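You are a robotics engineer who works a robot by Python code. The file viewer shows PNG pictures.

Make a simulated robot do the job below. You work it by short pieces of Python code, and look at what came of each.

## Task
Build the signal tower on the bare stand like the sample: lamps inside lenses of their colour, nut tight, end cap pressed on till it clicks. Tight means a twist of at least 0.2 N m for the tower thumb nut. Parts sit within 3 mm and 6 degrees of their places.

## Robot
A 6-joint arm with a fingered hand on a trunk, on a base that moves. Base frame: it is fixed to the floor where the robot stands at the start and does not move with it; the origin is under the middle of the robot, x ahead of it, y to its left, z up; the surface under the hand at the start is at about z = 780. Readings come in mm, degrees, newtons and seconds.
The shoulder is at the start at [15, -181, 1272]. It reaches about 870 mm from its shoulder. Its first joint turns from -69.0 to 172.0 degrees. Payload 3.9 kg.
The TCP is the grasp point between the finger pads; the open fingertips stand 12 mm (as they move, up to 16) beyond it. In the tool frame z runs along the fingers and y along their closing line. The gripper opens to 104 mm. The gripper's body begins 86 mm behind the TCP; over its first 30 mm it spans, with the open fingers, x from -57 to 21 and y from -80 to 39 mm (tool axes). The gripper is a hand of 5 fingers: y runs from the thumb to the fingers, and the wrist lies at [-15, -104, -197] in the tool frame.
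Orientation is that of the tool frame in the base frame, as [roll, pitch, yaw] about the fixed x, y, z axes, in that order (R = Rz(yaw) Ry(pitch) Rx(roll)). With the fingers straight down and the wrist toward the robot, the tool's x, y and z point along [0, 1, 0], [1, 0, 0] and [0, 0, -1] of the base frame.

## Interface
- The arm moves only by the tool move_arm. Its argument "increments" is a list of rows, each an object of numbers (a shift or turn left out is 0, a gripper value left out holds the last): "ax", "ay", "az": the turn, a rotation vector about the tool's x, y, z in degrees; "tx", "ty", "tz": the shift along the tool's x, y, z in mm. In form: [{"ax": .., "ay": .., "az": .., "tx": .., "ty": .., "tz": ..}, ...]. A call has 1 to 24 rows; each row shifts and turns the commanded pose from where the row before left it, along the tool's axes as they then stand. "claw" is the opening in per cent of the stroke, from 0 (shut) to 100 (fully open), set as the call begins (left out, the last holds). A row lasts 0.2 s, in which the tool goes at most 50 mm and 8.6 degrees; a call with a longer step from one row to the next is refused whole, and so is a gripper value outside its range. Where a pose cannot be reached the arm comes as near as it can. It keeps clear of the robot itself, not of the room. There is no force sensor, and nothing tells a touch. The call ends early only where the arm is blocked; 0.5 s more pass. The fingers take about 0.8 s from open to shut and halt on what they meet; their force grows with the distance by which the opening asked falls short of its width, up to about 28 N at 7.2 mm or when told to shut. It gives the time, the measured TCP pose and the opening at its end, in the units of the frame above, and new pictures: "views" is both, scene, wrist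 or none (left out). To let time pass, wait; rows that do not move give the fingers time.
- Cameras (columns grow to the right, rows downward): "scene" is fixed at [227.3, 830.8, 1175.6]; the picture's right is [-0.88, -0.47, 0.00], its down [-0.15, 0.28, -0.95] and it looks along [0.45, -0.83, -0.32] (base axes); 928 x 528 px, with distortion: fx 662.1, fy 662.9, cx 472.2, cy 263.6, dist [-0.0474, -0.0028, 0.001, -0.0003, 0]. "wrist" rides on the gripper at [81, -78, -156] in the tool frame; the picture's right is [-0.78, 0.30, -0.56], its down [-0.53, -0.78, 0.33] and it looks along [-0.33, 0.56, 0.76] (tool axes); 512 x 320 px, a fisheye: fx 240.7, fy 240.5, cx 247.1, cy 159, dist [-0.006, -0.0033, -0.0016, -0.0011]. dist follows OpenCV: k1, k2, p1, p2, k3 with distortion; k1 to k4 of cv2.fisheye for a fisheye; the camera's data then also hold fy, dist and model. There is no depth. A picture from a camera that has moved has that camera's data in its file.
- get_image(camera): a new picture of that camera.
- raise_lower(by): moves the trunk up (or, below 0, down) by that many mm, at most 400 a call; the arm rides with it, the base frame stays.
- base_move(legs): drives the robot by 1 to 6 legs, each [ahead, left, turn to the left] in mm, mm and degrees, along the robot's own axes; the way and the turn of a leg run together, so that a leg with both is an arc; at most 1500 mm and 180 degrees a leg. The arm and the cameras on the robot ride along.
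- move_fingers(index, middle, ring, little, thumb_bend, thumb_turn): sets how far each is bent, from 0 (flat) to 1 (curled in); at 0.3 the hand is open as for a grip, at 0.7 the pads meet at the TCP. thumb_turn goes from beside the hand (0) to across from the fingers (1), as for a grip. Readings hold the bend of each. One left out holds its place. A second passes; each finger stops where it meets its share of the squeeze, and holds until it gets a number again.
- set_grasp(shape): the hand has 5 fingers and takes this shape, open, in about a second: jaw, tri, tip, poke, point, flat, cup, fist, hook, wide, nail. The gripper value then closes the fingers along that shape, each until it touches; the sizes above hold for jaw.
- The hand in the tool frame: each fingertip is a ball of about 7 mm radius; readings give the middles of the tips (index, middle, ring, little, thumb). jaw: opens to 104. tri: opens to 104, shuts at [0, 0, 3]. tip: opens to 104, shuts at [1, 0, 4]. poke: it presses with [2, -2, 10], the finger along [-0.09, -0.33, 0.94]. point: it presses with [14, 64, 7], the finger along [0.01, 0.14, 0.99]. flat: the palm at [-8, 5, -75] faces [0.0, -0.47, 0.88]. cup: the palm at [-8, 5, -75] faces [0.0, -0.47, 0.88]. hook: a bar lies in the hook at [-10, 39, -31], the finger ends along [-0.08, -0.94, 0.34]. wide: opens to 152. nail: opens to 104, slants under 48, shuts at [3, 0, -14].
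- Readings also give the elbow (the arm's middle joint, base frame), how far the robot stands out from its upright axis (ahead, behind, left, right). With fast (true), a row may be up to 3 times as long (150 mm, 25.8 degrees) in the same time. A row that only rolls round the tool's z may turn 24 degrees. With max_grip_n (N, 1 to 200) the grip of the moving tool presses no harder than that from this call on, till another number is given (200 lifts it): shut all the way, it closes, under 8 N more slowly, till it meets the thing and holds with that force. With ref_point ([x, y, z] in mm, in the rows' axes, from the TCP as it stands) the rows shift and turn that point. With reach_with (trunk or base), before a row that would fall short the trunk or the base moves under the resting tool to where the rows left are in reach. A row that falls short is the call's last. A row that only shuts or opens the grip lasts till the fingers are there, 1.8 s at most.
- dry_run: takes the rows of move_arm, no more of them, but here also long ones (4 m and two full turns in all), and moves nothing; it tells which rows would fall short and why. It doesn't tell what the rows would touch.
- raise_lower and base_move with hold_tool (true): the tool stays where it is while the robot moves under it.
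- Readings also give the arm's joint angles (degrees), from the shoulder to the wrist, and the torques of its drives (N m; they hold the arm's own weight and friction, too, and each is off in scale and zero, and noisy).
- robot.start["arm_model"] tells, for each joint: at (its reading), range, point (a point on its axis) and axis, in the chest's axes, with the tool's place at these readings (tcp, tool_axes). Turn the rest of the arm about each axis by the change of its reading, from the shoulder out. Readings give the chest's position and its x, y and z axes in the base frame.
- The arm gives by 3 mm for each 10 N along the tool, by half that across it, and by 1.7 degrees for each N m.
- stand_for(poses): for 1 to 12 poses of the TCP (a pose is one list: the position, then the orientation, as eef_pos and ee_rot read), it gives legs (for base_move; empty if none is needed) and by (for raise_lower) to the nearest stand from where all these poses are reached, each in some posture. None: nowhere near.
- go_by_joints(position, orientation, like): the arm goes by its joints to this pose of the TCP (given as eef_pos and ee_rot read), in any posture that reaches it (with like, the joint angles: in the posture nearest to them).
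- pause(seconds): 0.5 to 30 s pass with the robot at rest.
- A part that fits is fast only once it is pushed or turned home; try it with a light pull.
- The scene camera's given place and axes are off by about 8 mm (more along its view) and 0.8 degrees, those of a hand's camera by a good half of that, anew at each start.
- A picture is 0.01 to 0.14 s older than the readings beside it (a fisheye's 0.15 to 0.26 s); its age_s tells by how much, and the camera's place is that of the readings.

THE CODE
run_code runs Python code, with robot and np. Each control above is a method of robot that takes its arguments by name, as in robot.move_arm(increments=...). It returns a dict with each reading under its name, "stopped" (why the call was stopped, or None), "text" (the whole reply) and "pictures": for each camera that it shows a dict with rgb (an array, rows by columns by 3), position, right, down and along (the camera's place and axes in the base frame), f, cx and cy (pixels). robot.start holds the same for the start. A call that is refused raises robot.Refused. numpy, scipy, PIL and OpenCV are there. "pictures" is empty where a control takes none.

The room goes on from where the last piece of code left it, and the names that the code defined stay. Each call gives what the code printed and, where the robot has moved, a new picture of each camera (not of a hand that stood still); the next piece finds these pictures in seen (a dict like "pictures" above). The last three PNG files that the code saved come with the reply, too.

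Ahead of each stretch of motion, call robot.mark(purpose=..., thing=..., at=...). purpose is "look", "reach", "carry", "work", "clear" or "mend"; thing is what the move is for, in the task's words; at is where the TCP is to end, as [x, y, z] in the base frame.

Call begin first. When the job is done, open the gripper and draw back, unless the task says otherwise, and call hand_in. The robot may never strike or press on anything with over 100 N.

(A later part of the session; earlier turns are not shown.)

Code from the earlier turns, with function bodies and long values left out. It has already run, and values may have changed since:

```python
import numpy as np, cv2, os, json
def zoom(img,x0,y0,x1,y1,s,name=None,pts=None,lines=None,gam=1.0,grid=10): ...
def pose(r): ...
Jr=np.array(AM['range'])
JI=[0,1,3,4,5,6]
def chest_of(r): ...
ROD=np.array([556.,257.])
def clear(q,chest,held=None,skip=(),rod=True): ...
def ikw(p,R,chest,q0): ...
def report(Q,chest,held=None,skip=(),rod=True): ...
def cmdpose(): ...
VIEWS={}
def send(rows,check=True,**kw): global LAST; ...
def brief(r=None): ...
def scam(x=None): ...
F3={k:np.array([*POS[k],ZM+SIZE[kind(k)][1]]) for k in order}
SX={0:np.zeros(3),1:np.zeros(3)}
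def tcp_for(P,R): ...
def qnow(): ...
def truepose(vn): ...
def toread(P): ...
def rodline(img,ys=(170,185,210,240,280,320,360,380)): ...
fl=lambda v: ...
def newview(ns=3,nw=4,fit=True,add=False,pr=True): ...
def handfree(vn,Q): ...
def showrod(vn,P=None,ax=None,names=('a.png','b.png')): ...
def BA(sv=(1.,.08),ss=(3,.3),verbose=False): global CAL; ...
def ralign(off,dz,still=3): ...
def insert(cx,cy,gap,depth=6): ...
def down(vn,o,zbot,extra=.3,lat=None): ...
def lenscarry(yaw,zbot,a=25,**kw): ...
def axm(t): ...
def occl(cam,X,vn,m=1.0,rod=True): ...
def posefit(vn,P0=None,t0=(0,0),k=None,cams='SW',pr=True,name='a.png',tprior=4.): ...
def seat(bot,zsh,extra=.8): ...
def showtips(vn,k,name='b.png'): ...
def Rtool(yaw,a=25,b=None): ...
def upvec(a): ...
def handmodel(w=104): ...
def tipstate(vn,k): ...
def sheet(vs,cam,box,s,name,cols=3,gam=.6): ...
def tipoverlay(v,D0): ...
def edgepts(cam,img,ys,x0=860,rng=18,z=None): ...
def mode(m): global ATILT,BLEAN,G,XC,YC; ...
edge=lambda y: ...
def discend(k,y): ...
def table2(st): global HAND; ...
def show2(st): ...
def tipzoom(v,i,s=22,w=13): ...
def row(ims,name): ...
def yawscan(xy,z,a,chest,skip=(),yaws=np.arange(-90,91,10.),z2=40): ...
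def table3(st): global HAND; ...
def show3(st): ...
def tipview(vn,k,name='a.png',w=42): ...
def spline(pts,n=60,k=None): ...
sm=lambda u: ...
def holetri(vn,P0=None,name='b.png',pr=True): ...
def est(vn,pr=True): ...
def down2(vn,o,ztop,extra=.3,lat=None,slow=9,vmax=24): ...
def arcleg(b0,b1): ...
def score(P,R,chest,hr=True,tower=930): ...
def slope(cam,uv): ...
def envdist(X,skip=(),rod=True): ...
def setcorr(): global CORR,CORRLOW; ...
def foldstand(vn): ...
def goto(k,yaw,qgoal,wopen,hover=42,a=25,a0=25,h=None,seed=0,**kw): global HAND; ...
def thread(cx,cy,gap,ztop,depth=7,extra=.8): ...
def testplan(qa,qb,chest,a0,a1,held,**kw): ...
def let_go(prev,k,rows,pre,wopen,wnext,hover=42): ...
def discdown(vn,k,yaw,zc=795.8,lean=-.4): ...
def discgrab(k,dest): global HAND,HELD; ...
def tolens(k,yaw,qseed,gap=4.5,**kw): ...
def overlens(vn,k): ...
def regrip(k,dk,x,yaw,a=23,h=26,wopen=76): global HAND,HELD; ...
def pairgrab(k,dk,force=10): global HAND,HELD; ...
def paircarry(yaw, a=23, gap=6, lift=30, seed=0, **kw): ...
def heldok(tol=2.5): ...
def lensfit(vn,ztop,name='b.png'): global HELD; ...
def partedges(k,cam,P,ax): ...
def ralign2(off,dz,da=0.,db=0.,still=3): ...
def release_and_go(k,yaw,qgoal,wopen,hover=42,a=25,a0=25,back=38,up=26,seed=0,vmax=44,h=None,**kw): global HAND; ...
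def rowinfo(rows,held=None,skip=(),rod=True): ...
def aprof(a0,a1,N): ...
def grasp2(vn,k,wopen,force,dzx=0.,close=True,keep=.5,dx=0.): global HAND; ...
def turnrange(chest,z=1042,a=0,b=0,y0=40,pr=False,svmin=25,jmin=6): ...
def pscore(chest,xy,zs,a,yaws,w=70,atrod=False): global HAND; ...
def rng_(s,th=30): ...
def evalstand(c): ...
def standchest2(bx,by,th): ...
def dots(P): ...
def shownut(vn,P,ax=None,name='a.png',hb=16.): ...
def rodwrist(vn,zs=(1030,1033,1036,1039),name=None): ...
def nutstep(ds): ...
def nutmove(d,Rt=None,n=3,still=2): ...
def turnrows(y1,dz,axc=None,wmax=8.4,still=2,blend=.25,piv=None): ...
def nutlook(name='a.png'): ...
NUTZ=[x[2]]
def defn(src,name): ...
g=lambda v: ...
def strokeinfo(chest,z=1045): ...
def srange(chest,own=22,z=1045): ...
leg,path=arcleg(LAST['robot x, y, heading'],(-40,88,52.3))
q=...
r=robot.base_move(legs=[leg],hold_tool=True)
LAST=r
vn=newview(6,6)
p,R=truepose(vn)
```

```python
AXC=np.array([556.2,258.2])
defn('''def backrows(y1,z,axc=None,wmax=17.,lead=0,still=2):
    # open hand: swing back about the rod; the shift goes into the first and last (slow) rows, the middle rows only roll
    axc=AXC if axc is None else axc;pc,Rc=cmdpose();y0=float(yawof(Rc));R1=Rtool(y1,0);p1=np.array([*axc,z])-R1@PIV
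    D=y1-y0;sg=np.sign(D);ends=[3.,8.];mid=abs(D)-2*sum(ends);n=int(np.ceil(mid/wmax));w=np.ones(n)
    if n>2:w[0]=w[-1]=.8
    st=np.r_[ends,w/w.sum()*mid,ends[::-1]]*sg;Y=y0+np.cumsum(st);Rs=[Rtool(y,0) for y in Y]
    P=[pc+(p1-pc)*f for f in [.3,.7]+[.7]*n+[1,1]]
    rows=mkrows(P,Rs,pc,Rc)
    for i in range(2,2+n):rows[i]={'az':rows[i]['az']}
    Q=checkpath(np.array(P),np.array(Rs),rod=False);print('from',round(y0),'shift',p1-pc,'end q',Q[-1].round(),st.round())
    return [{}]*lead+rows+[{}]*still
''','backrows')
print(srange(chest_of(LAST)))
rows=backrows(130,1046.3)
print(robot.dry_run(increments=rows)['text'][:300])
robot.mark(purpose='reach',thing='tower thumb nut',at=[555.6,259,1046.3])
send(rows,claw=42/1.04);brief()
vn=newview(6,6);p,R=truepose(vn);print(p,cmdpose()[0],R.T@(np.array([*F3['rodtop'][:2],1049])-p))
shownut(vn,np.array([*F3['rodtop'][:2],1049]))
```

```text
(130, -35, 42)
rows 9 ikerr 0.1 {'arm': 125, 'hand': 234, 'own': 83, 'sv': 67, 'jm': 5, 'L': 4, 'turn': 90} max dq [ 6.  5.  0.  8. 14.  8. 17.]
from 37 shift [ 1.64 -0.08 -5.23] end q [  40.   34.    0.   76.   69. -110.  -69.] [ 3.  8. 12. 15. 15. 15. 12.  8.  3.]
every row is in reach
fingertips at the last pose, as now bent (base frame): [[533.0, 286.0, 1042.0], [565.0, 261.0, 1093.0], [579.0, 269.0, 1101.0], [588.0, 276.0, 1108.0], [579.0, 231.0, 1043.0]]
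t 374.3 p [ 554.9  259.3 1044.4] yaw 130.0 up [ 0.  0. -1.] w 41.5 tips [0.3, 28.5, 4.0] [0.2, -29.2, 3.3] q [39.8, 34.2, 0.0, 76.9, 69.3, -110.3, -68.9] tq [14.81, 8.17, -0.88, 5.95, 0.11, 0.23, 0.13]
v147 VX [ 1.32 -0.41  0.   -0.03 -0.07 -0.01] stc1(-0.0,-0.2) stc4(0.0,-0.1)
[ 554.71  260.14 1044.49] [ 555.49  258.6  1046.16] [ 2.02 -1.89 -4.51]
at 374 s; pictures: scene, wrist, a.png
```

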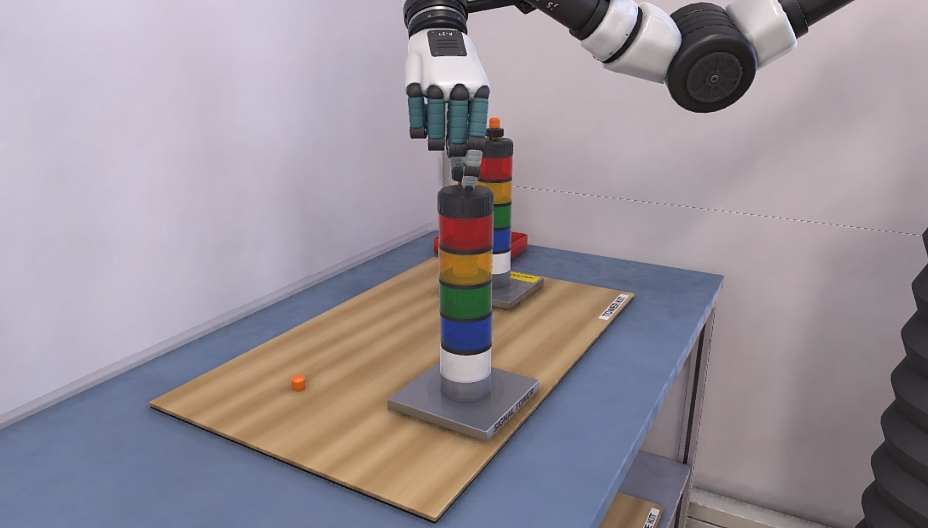

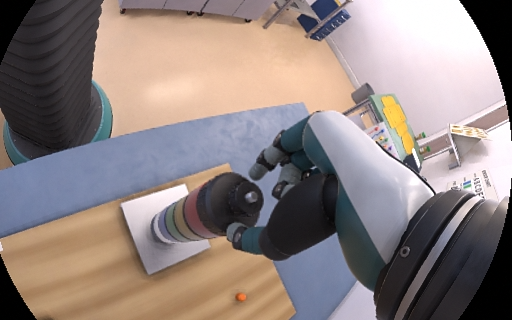

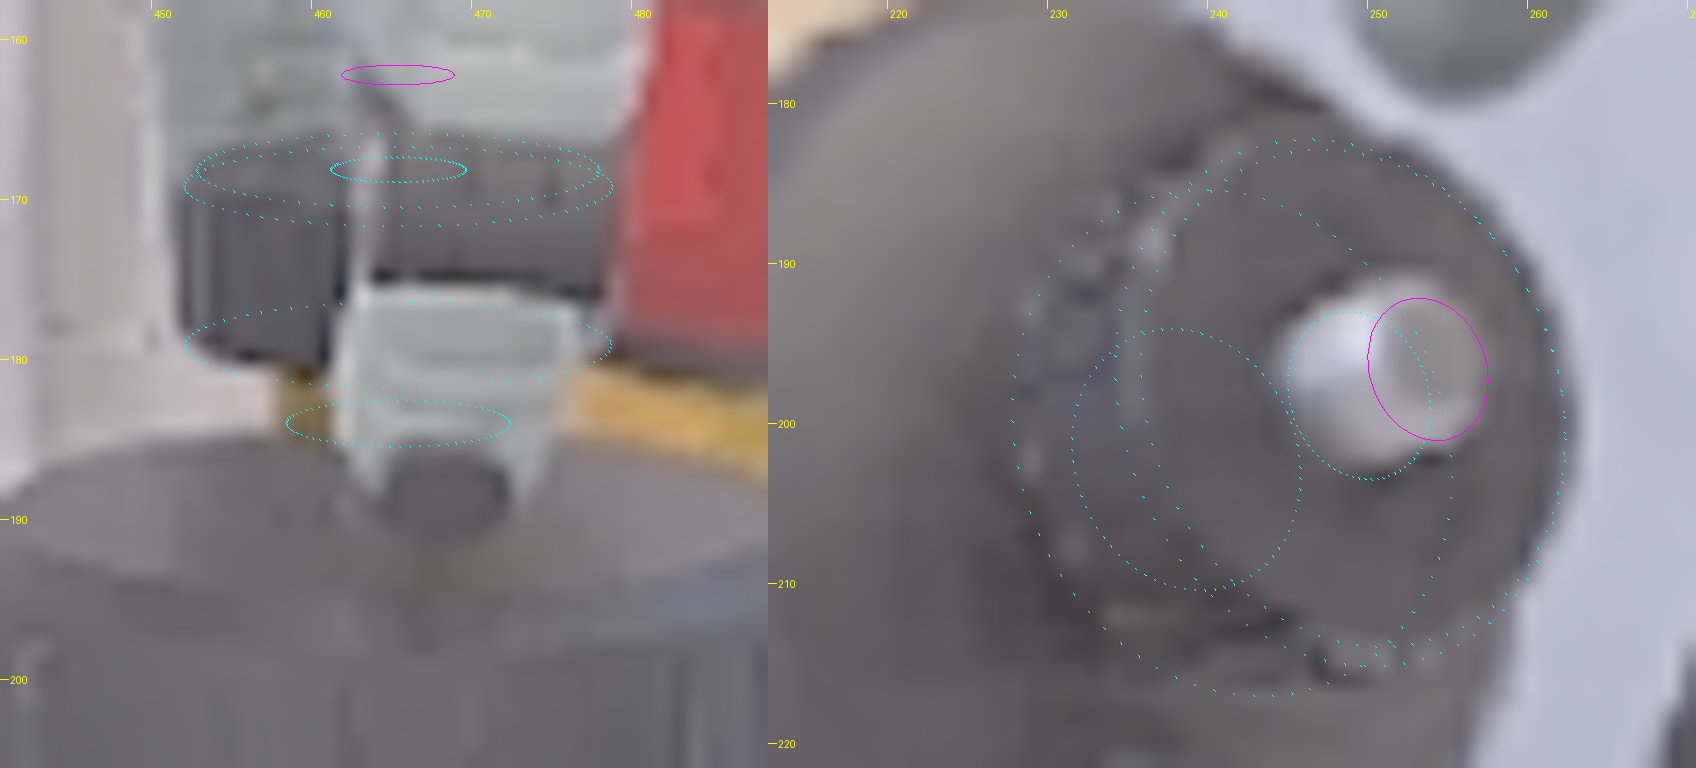

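```python
defn('''def stroke(y1,dz,dz0=0.,axc=None,F=10,wmax=8.4,still=2,go=True,pre=(0,0,0)):
    axc=AXC if axc is None else axc;pc,Rc=cmdpose();y0=float(yawof(Rc));t=np.linspace(0,1,200);Rs=np.array([Rtool(y0+(y1-y0)*s,0) for s in t]);bl=min(1,35/abs(y1-y0))
    e0=Rot.from_matrix(Rc@Rs[0].T).as_rotvec();Rs=Rot.from_rotvec(np.outer(1-sm(t/bl),e0)).as_matrix()@Rs
    g0=pc+Rc@PIV;Pg=g0+np.outer(sm(t/bl),[*(axc-g0[:2]),dz0])+np.outer(t,[0,0,dz]);P=Pg-Rs@PIV
    P,Rs=timepath(P,Rs,vmax=44,wmax=wmax,acc=18);Q=checkpath(P,Rs,rod=False);print('from',round(y0),'shift',axc-g0[:2],'end q',Q[-1].round())
    rows=[{}]+mkrows(P,Rs,pc,Rc)+[{}]*still;print(len(rows),'rows')
    if go:
        t=robot.dry_run(increments=rows[:24])['text'];assert t.startswith('every row'),t
        robot.mark(purpose='work',thing='tower thumb nut',at=fl(P[-1]));send(rows[:24],check=False,claw=0,max_grip_n=F);brief()
    return rows
''','stroke')
AXC=np.array([555.4,257.7])
rows=stroke(-30,-1.5,-2.0,go=False)
rowinfo(rows,rod=False)
```

```text
rows 21 ikerr 0.2 {'arm': 123, 'hand': 230, 'own': 38, 'sv': 68, 'jm': 7, 'L': 5, 'turn': 157} max dq [4. 4. 0. 5. 8. 6. 9.]
from 130 shift [-0.73 -0.13] end q [  33.    6.    0.   86.  -33. -108.   66.]
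24 rows
rows 24 ikerr 0.2 {'arm': 123, 'hand': 230, 'own': 38, 'sv': 67, 'jm': 5, 'L': 5, 'turn': 160} max dq [4. 4. 0. 5. 8. 6. 9.]
[ 555.  259. 1046.] 130 [  39.   35.    0.   78.   70. -110.  -69.] arm 125(18) hand 233(39) sv 67
[ 556.  259. 1046.] 127 [  38.   36.    0.   79.   70. -108.  -66.] arm 125(18) hand 233(39) sv 68
[ 555.  259. 1046.] 121 [  35.   37.    0.   83.   71. -104.  -59.] arm 124(18) hand 233(39) sv 70
[ 555.  259. 1045.] 113 [ 32.  39.   0.  88.  70. -99. -51.] arm 124(18) hand 232(39) sv 71
[ 555.  259. 1044.] 104 [ 28.  40.   0.  92.  68. -94. -42.] arm 123(18) hand 231(39) sv 72
[ 555.  259. 1044.] 96 [ 25.  41.   0.  97.  65. -89. -33.] arm 123(18) hand 231(39) sv 71
[ 555.  259. 1044.] 88 [ 22.  41.   0. 100.  61. -86. -24.] arm 123(18) hand 231(39) sv 70
[ 556.  259. 1044.] 79 [ 20.  40.   0. 103.  55. -84. -15.] arm 123(18) hand 231(39) sv 69
[ 556.  259. 1044.] 71 [ 19.  39.   0. 106.  48. -84.  -6.] arm 123(18) hand 231(39) sv 68
[ 556.  259. 1044.] 63 [ 18.  36.   0. 108.  40. -85.   2.] arm 123(18) hand 231(39) sv 68
[ 556.  259. 1043.] 54 [ 18.  33.   0. 109.  32. -86.   9.] arm 123(18) hand 230(39) sv 69
[ 556.  258. 1043.] 46 [ 18.  30.   0. 109.  24. -89.  15.] arm 123(18) hand 230(39) sv 70
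[ 556.  258. 1043.] 37 [ 19.  26.   0. 109.  16. -91.  20.] arm 123(18) hand 230(39) sv 73
[ 556.  258. 1043.] 29 [ 20.  22.   0. 108.   7. -93.  25.] arm 123(18) hand 230(39) sv 76
[ 556.  258. 1043.] 21 [ 21.  18.   0. 106.  -1. -96.  30.] arm 122(18) hand 230(39) sv 80
[ 556.  258. 1043.] 12 [ 23.  15.   0. 104.  -8. -97.  35.] arm 122(18) hand 230(39) sv 85
[ 556.  258. 1043.] 4 [ 25.  12.   0. 101. -15. -99.  40.] arm 122(18) hand 230(39) sv 90
[ 556.  258. 1043.] -4 [  27.   10.    0.   98.  -21. -101.   46.] arm 122(18) hand 230(39) sv 95
[ 556.  257. 1043.] -13 [  28.    8.    0.   94.  -26. -103.   52.] arm 122(18) hand 230(39) sv 100
[ 556.  257. 1043.] -21 [  31.    7.    0.   91.  -30. -106.   58.] arm 122(18) hand 230(39) sv 105
[ 556.  257. 1043.] -27 [  32.    6.    0.   88.  -32. -107.   63.] arm 122(18) hand 230(39) sv 108
[ 556.  257. 1043.] -30 [  33.    6.    0.   86.  -33. -108.   66.] arm 122(18) hand 230(39) sv 109
at 374 s; pictures: scene, wrist
```

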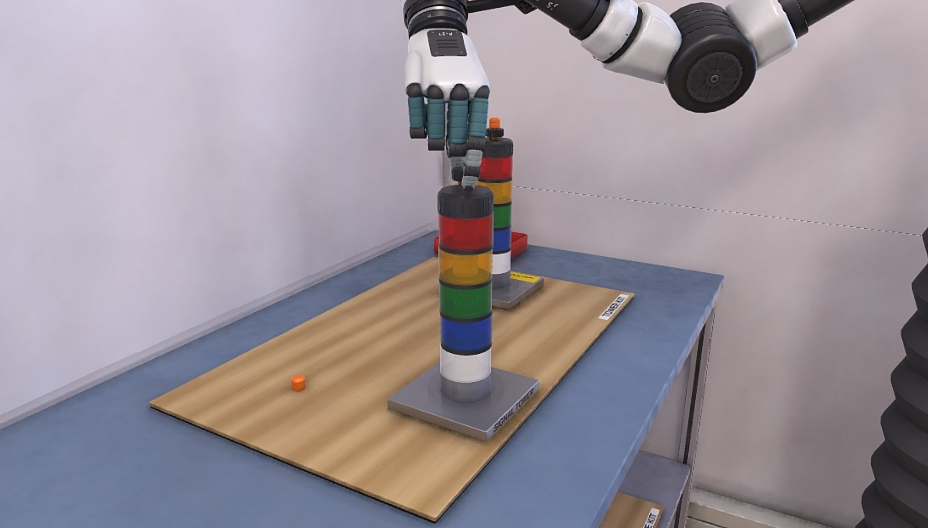

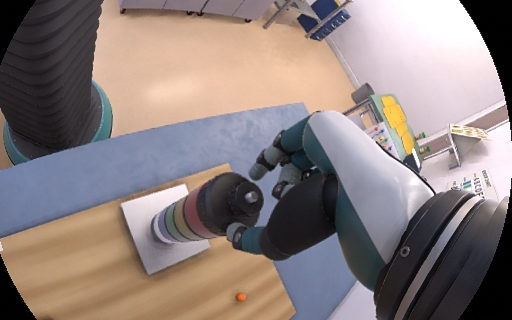

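```python
rows=stroke(-30,-2.0,-.5)
vn,x=nutlook()
def nutedge(vn):
    g=VIEWS[vn]['S']['fl'].mean(2);print(vn,'top',g[161:174,469:472].mean(1).round(),'bot',g[177:192,460:471].mean(1).round())
for v in ('v146',vn):nutedge(v)
```

```text
rows 21 ikerr 0.2 {'arm': 124, 'hand': 231, 'own': 39, 'sv': 68, 'jm': 7, 'L': 4, 'turn': 157} max dq [4. 4. 0. 5. 8. 5. 9.]
from 130 shift [-0.73 -0.13] end q [  33.    6.    0.   86.  -33. -108.   66.]
24 rows
t 380.5 p [ 555.5  256.1 1044.3] yaw -30.3 up [-0.   -0.01 -1.  ] w 19.7 tips [-0.2, 15.1, 3.9] [-1.1, -20.2, 2.6] q [32.4, 6.0, 0.0, 87.1, -33.1, -108.8, 65.8] tq [17.12, 3.13, -1.09, 6.51, -1.27, 1.07, 0.26]
v148 VX [ 1.53  0.99 -0.28  0.07 -0.08 -0.02] stc2(0.2,-0.4) stc3(-0.1,0.2) stc4(0.2,0.2) matFL(0.3,0.1) matBL(-0.2,0.1)
v148 top-rod [0.19 0.33] z 1048.7 bottom-rod [-0.11  0.21] z 1032.7 tilt [-0.43  1.08] tool [ 1.26 -1.95 -4.28] score 21.28
rod in tool [ 0.89 -1.95 -4.29] cmd-true [ 0.65  2.15 -0.63] rodline [np.float64(-0.3)]
v146 top [171. 171. 171. 166. 170. 109.  79.  76.  78.  80.  57.  51.  51.] bot [51. 50. 49. 46. 27. 72. 66. 65. 54. 58. 60. 69. 69. 61. 56.]
v148 top [ 58.  62.  56.  54. 109. 115.  82. 101. 112. 111. 116. 115. 124.] bot [61. 60. 58. 56. 48. 52. 66. 61. 49. 55. 57. 63. 63. 57. 48.]
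at 381 s; pictures: scene, wrist, a.png
```

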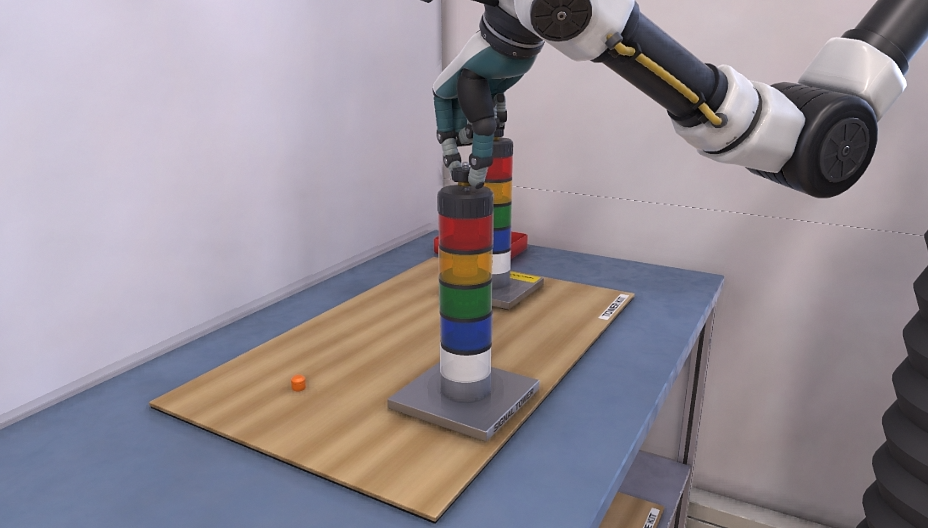

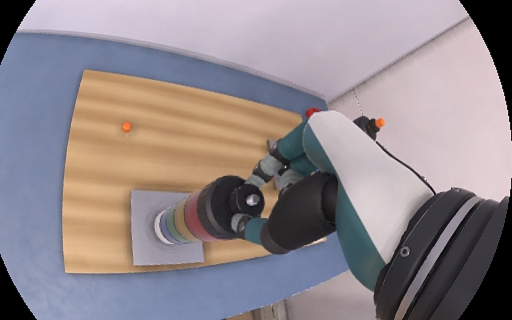

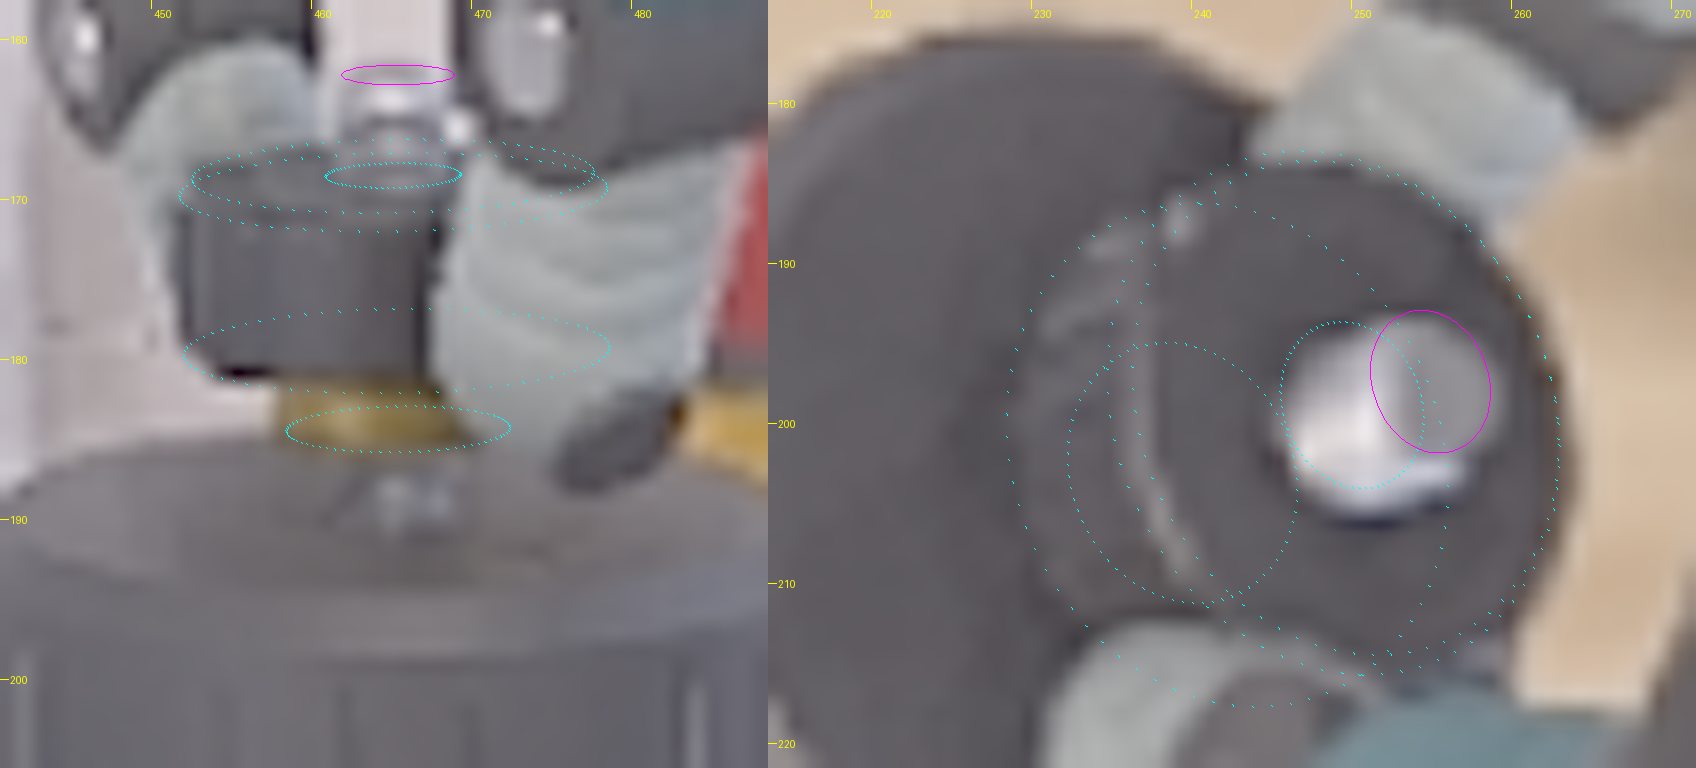

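```python
def nutlow(vn,cols=(453,454,455,456)):
    g=VIEWS[vn]['S']['fl'].mean(2);out=[]
    for c in cols:
        v=g[176:187,c];dark=np.median(v[:2]);br=v[-5:].max();i=int(v.argmax() if False else np.where(v>=br*.97)[0][0]);out.append(176-.5+np.sum(1-(v[:i+1]-dark)/(br-dark)))
    return np.round(out,2)
for v in ('v145','v146','v147','v148'):
    print(v,nutlow(v));print(VIEWS[v]['S']['fl'].mean(2)[177:188,454:457].T.round())
c=scam();u=c.proj(np.array([*F3['rodtop'][:2],1045]))
row([zoom(VIEWS[v]['S']['fl'],449,160,474,195,18,gam=.55) for v in ('v145','v146','v147','v148')],'a.png')
```

```text
v145 [179.78 180.19 180.38 180.73]
[[ 28.  27.  23.  73. 147. 148. 149. 137.  89.  71.  66.]
 [ 37.  38.  33.  53. 147. 146. 146. 133.  87.  68.  67.]
 [ 40.  41.  36.  27. 144. 152. 150. 128.  80.  67.  65.]]
v146 [179.74 180.21 180.47 180.78]
[[ 38.  38.  33.  75. 147. 149. 150. 139.  93.  75.  72.]
 [ 45.  43.  38.  55. 148. 149. 148. 135.  90.  73.  73.]
 [ 47.  46.  42.  31. 147. 153. 152. 130.  82.  70.  71.]]
v147 [179.83 180.21 180.42 180.74]
[[ 36.  36.  32.  75. 147. 149. 150. 138.  76.  56.  60.]
 [ 42.  42.  37.  54. 147. 146. 148. 131.  71.  56.  58.]
 [ 43.  44.  38.  26. 144. 150. 150. 124.  61.  52.  55.]]
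v148 [180.5  181.47 181.84 181.9 ]
[[ 45.  46.  41.  40.  60. 155. 150. 136.  81.  63.  66.]
 [ 46.  46.  44.  41.  16. 161. 153. 134.  78.  63.  64.]
 [ 46.  46.  48.  42.  13. 148. 155. 127.  71.  61.  62.]]
at 381 s; pictures: a.png
```

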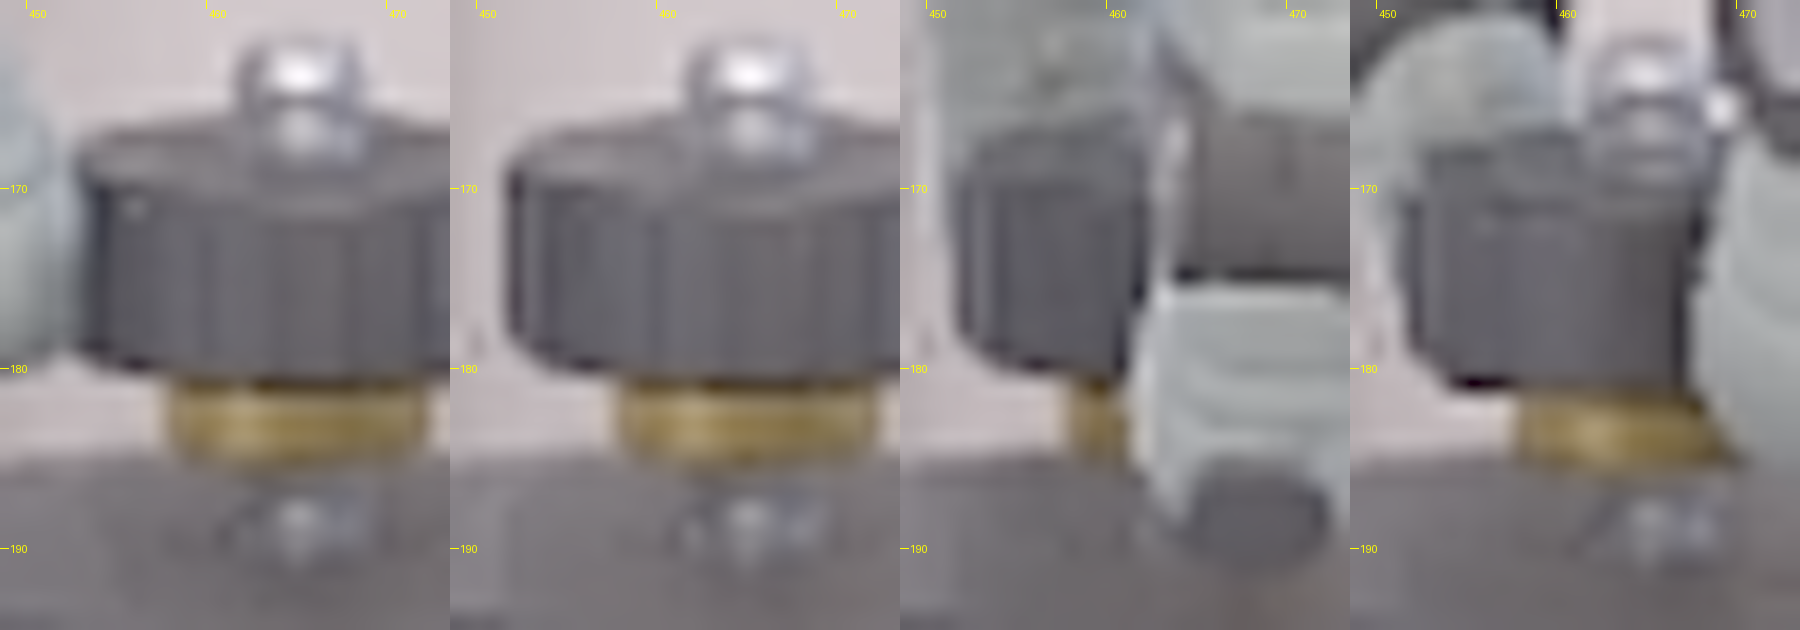

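```python
def back(z,y1=130,w=44,axc=(555.3,256.5),look=True):
    rows=backrows(y1,z,np.array(axc),wmax=20,lead=1)
    t=robot.dry_run(increments=rows)['text'];assert t.startswith('every row'),t
    robot.mark(purpose='reach',thing='tower thumb nut',at=[float(axc[0]),float(axc[1]),float(z)])
    send(rows,check=False,claw=w/1.04);brief()
    if look:
        vn=newview(8,4);p,R=truepose(vn);print('true',p,'rod in tool',R.T@(np.array([*F3['rodtop'][:2],1048])-p),'low',nutlow(vn));return vn
vn=back(1047.5)
row([zoom(VIEWS[v]['S']['fl'],449,160,484,195,18,gam=.55) for v in ('v147',vn)]+[zoom(VIEWS[vn]['W']['fl'],220,170,275,225,12,gam=.5)],'a.png')
```

```text
rows 11 ikerr 0.2 {'arm': 125, 'hand': 232, 'own': 40, 'sv': 67, 'jm': 5, 'L': 3, 'turn': 157} max dq [ 7.  9.  0.  9. 21. 10. 23.]
from -30 shift [-1.62 -0.53  3.74] end q [  40.   35.    0.   77.   70. -110.  -69.] [ 3.  8. 17. 21. 21. 21. 21. 21. 17.  8.  3.]
t 384.3 p [ 555.9  256.6 1048.1] yaw 130.2 up [-0.  0. -1.] w 44.4 tips [0.3, 28.7, 3.9] [0.1, -30.0, 2.4] q [39.3, 34.8, 0.0, 78.1, 70.0, -110.3, -68.4] tq [15.67, 7.6, -0.91, 5.8, -0.01, 0.28, 0.12]
v149 VX [ 0.6  -0.27  0.06 -0.02 -0.04 -0.  ] stc1(-0.1,-0.2) stc4(0.1,-0.0)
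true [ 554.14  256.78 1046.79] rod in tool [-0.6   0.3  -1.21] low [180.4  180.86 181.16 181.44]
at 384 s; pictures: scene, wrist, a.png
```

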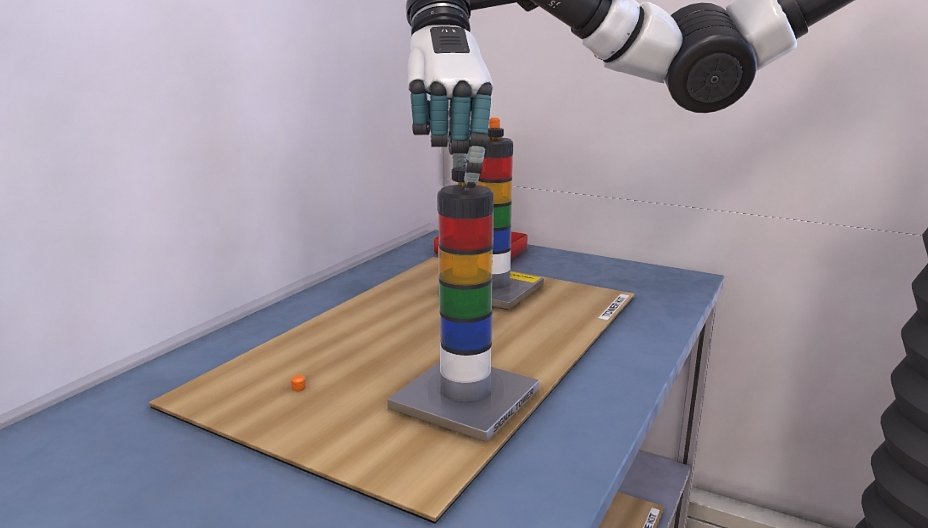

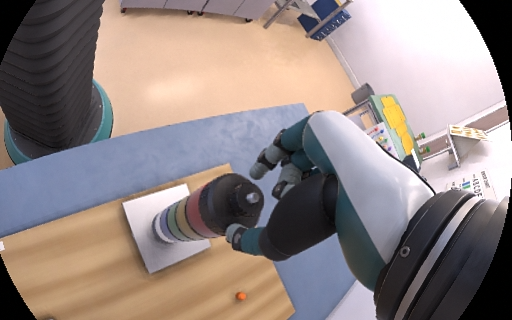

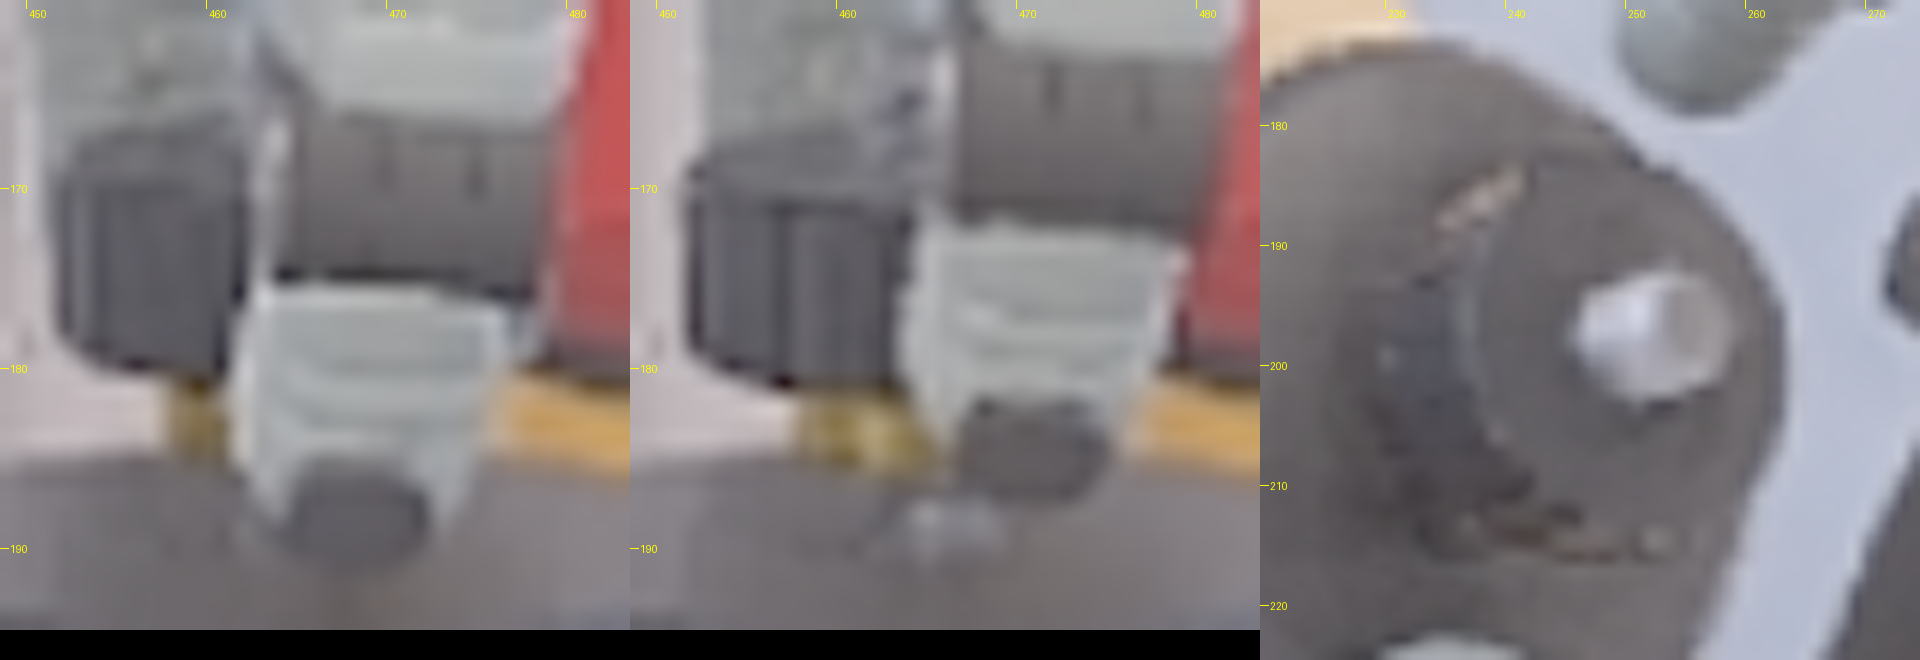

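```python
defn('''def rollrows(y1,p1,wmax,ends=(3.,8.),fr=(.3,.7,.7,.9,1.)):
    pc,Rc=cmdpose();y0=float(yawof(Rc));p1=np.array(p1,float);D=y1-y0;sg=np.sign(D);ends=list(ends);mid=abs(D)-2*sum(ends);n=int(np.ceil(mid/wmax));w=np.ones(n)
    if n>2:w[0]=w[-1]=.85
    st=np.r_[ends,w/w.sum()*mid,ends[::-1]]*sg;Y=y0+np.cumsum(st);Rs=[Rtool(y,0) for y in Y]
    P=[pc+(p1-pc)*f for f in list(fr[:2])+[fr[2]]*n+list(fr[3:])];rows=mkrows(P,Rs,pc,Rc)
    for i in range(2,2+n):rows[i]={'az':rows[i]['az']}
    Q=checkpath(np.array(P),np.array(Rs),rod=False);print('from',round(y0),'shift',p1-pc,st.round())
    return rows
def stroke2(y1=-30,dz=-1.8,F=10,xy=(554.9,258.0),wmax=14,still=1,lead=1):
    pc,Rc=cmdpose();p1=[*xy,pc[2]+dz];rows=[{}]*lead+rollrows(y1,p1,wmax)+[{}]*still
    t=robot.dry_run(increments=rows)['text'];assert t.startswith('every row'),t
    robot.mark(purpose='work',thing='tower thumb nut',at=fl(p1));send(rows,check=False,claw=0,max_grip_n=F);brief()
def back2(z,y1=130,w=44,xy=(555.0,257.2)):
    p1=[*xy,z];rows=[{}]+rollrows(y1,p1,20)+[{}]*2
    t=robot.dry_run(increments=rows)['text'];assert t.startswith('every row'),t
    robot.mark(purpose='reach',thing='tower thumb nut',at=fl(p1));send(rows,check=False,claw=w/1.04);brief()
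    vn=newview(8,4);p,R=truepose(vn);lo=nutlow(vn);zt=1049-(lo.mean()-180.3);NUTZ.append(zt);print('true',p,'rod in tool',R.T@(np.array([*F3['rodtop'][:2],zt])-p),'low',lo,'nut top %.2f'%zt);return vn
''','roll2')
stroke2();ve=newview(4,4);p,R=truepose(ve);print('rod in tool',R.T@(np.array([*F3['rodtop'][:2],1047.7])-p),rodline(VIEWS[ve]['S']['fl'],(164,)))
vn=back2(1046.8)
row([zoom(VIEWS[v]['S']['fl'],444,160,488,195,15,gam=.55) for v in ('v149',ve,vn)],'a.png')
```

```text
rows 14 ikerr 0.1 {'arm': 126, 'hand': 234, 'own': 39, 'sv': 68, 'jm': 6, 'L': 2, 'turn': 157} max dq [ 5.  7.  0.  7. 14.  8. 15.]
from 130 shift [ 0.15  0.71 -1.8 ] [ -3.  -8. -12. -14. -14. -14. -14. -14. -14. -14. -14. -12.  -8.  -3.]
t 389.0 p [ 554.3  257.4 1047.7] yaw -30.2 up [ 0.01  0.   -1.  ] w 21.5 tips [0.6, 16.8, 4.1] [0.1, -18.5, 2.9] q [32.4, 5.7, 0.0, 87.5, -33.6, -108.7, 65.5] tq [14.7, 2.16, -1.03, 5.24, -0.87, 0.3, 0.09]
v150 VX [ 1.58 -0.51  0.04 -0.04 -0.06  0.17] stc2(0.3,-0.1) stc3(-0.4,0.5) stc4(-0.3,0.5) matFL(-0.0,-0.1) matBL(0.3,-0.0)
rod in tool [ 0.1  -0.05 -0.99] [np.float64(-0.4)]
rows 11 ikerr 0.2 {'arm': 126, 'hand': 234, 'own': 39, 'sv': 67, 'jm': 5, 'L': 1, 'turn': 157} max dq [ 7.  9.  0. 10. 20. 11. 22.]
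from -30 shift [ 0.32 -0.6   0.96] [ 3.  8. 18. 21. 21. 21. 21. 21. 18.  8.  3.]
t 392.8 p [ 556.4  258.3 1047.2] yaw 129.9 up [-0.    0.01 -1.  ] w 44.5 tips [-0.5, 28.7, 4.9] [-0.3, -30.7, 3.6] q [39.4, 34.6, 0.0, 77.7, 70.0, -110.1, -68.5] tq [15.65, 7.31, -0.78, 5.95, 0.01, 0.27, 0.12]
v151 VX [ 0.64 -0.35 -0.01 -0.02 -0.04 -0.  ] stc1(-0.0,-0.1) stc4(0.1,-0.1)
true [ 553.93  258.8  1046.11] rod in tool [ 0.55 -1.37 -1.71] low [180.98 181.44 181.74 181.8 ] nut top 1047.81
at 393 s; pictures: scene, wrist, a.png
```

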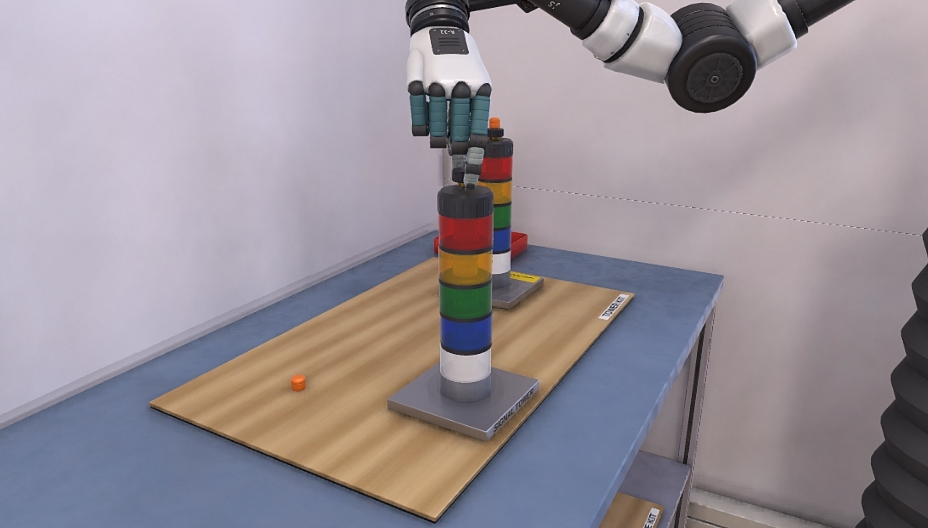

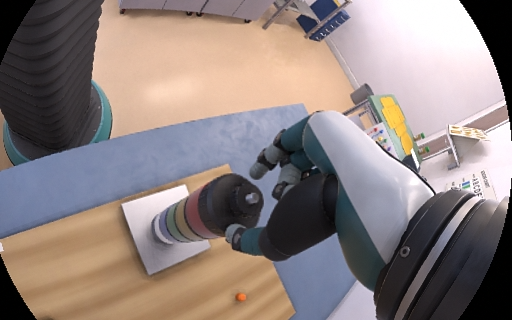

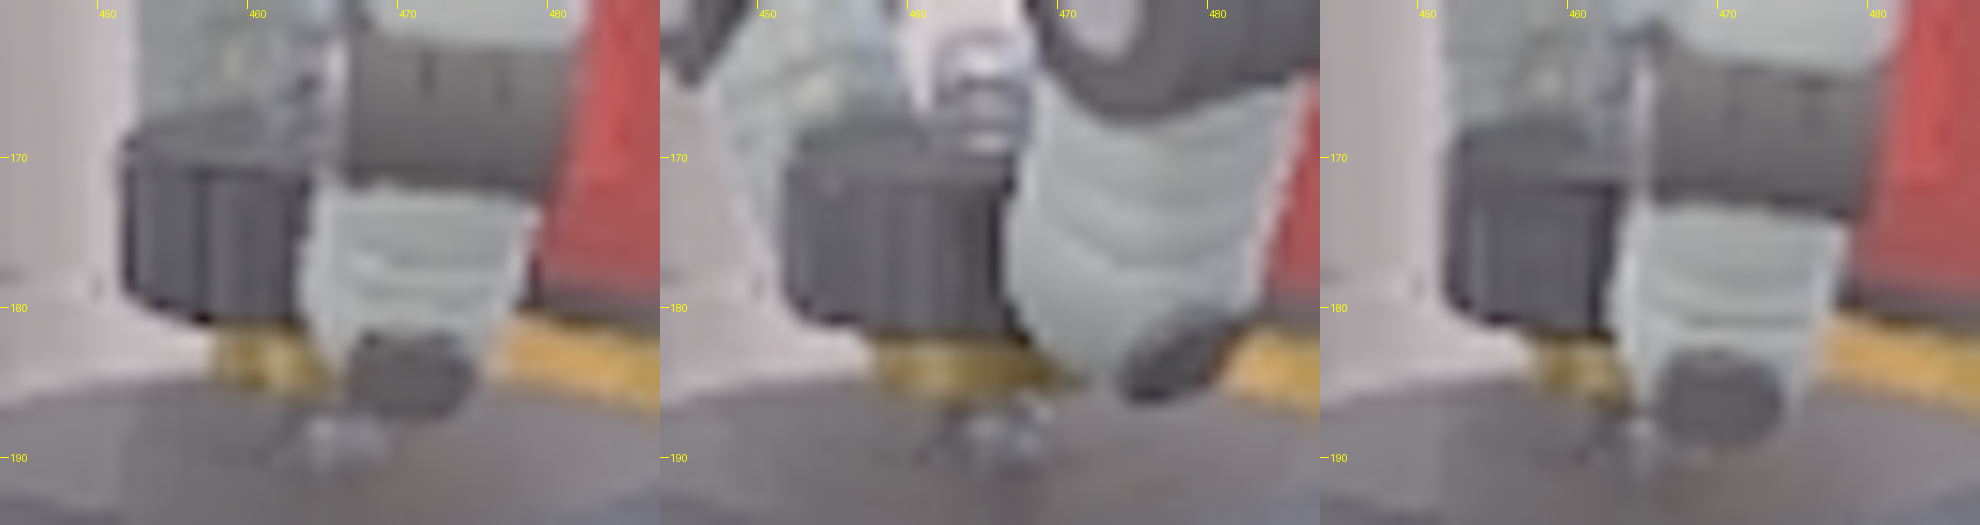

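```python
VS=[]
for i in range(3):
    stroke2();vn=back2(NUTZ[-1]-.6-1.0,xy=(555.1,256.8));VS.append(vn)
row([zoom(VIEWS[v]['S']['fl'],444,160,488,195,15,gam=.55) for v in VS],'a.png')
```

```text
rows 14 ikerr 0.1 {'arm': 125, 'hand': 233, 'own': 38, 'sv': 68, 'jm': 6, 'L': 2, 'turn': 157} max dq [ 5.  7.  0.  7. 14.  8. 15.]
from 130 shift [-0.34  0.87 -1.8 ] [ -3.  -8. -12. -14. -14. -14. -14. -14. -14. -14. -14. -12.  -8.  -3.]
t 397.7 p [ 556.3  258.  1046.7] yaw -30.0 up [ 0.  0. -1.] w 20.5 tips [0.1, 17.5, 3.9] [-0.9, -17.2, 3.1] q [32.5, 5.5, 0.0, 87.3, -33.9, -108.8, 65.3] tq [15.8, 0.93, -0.61, 6.73, -0.94, 0.19, 0.03]
rows 11 ikerr 0.2 {'arm': 125, 'hand': 233, 'own': 39, 'sv': 67, 'jm': 5, 'L': 2, 'turn': 157} max dq [ 7.  9.  0. 10. 20. 11. 22.]
from -30 shift [ 0.53 -1.43  1.27] [ 3.  8. 18. 21. 21. 21. 21. 21. 18.  8.  3.]
t 401.6 p [ 555.1  258.3 1045. ] yaw 129.8 up [ 0.  0. -1.] w 43.5 tips [-0.4, 28.9, 4.8] [0.4, -30.3, 2.3] q [39.4, 34.7, 0.0, 77.6, 69.9, -110.0, -68.4] tq [15.55, 7.5, -0.84, 5.41, -0.02, 0.19, 0.04]
v152 VX [ 0.44  0.09 -0.01  0.01 -0.03 -0.  ] stc1(-0.0,-0.0) stc4(-0.0,-0.1)
true [ 554.85  256.66 1046.64] rod in tool [-0.12  0.85 -0.41] low [181.83 182.16 182.41 182.6 ] nut top 1047.05
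rows 14 ikerr 0.2 {'arm': 124, 'hand': 232, 'own': 39, 'sv': 68, 'jm': 7, 'L': 2, 'turn': 157} max dq [ 5.  7.  0.  7. 14.  8. 15.]
from 130 shift [-0.44  0.97 -1.8 ] [ -3.  -8. -12. -14. -14. -14. -14. -14. -14. -14. -14. -12.  -8.  -3.]
t 405.8 p [ 554.7  256.2 1045.4] yaw -30.1 up [ 0.  0. -1.] w 22.6 tips [-0.3, 16.0, 2.9] [-0.4, -19.2, 3.4] q [32.2, 5.9, 0.0, 87.4, -33.6, -108.7, 65.5] tq [15.16, 3.58, -0.91, 5.63, -1.39, 0.45, 0.15]
rows 11 ikerr 0.2 {'arm': 125, 'hand': 233, 'own': 40, 'sv': 67, 'jm': 5, 'L': 1, 'turn': 157} max dq [ 7.  9.  0. 10. 20. 11. 23.]
from -30 shift [-0.15 -1.18  0.42] [ 3.  8. 18. 21. 21. 21. 21. 21. 18.  8.  3.]
t 409.4 p [ 554.4  255.4 1044.4] yaw 130.2 up [ 0. -0. -1.] w 44.8 tips [-0.3, 28.9, 3.9] [0.2, -30.2, 2.2] q [39.1, 34.6, 0.0, 77.8, 69.6, -110.2, -68.7] tq [15.6, 7.55, -1.07, 5.39, -0.06, 0.18, 0.12]
v153 VX [ 1.1  -0.   -0.03 -0.   -0.06 -0.01] stc1(-0.1,-0.1) stc4(-0.0,-0.2)
true [ 553.18  256.2  1045.44] rod in tool [-1.71  0.12 -1.12] low [182.33 182.95 182.54 183.14] nut top 1046.56
rows 14 ikerr 0.1 {'arm': 123, 'hand': 231, 'own': 38, 'sv': 69, 'jm': 7, 'L': 2, 'turn': 157} max dq [ 5.  7.  0.  7. 14.  8. 15.]
from 130 shift [-0.09  1.06 -1.8 ] [ -3.  -8. -12. -14. -14. -14. -14. -14. -14. -14. -14. -12.  -8.  -3.]
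t 414.0 p [ 555.2  258.  1043.6] yaw -30.1 up [ 0. -0. -1.] w 24.4 tips [0.1, 17.0, 2.9] [0.3, -17.8, 2.4] q [32.3, 5.7, 0.0, 87.2, -33.3, -108.6, 65.7] tq [14.52, 3.14, -0.67, 5.14, -1.19, 0.22, 0.12]
rows 11 ikerr 0.2 {'arm': 124, 'hand': 231, 'own': 40, 'sv': 67, 'jm': 5, 'L': 2, 'turn': 157} max dq [ 7.  9.  0. 10. 20. 11. 23.]
from -30 shift [ 0.27 -0.68  2.16] [ 3.  8. 18. 21. 21. 21. 21. 21. 18.  8.  3.]
t 417.8 p [ 555.2  256.8 1045.5] yaw 130.2 up [ 0.    0.01 -1.  ] w 44.5 tips [0.5, 27.9, 4.5] [0.8, -29.2, 3.5] q [39.3, 34.6, 0.0, 77.5, 69.9, -110.2, -68.8] tq [16.02, 7.6, -0.91, 5.95, 0.02, 0.24, 0.07]
v154 VX [ 0.78 -0.05  0.   -0.   -0.05 -0.  ] stc1(-0.1,-0.1) stc4(-0.0,-0.1)
true [ 553.54  257.75 1044.4 ] rod in tool [-0.42 -0.82 -1.73] low [182.8  183.1  183.27 183.52] nut top 1046.13
at 418 s; pictures: scene, wrist, a.png
```

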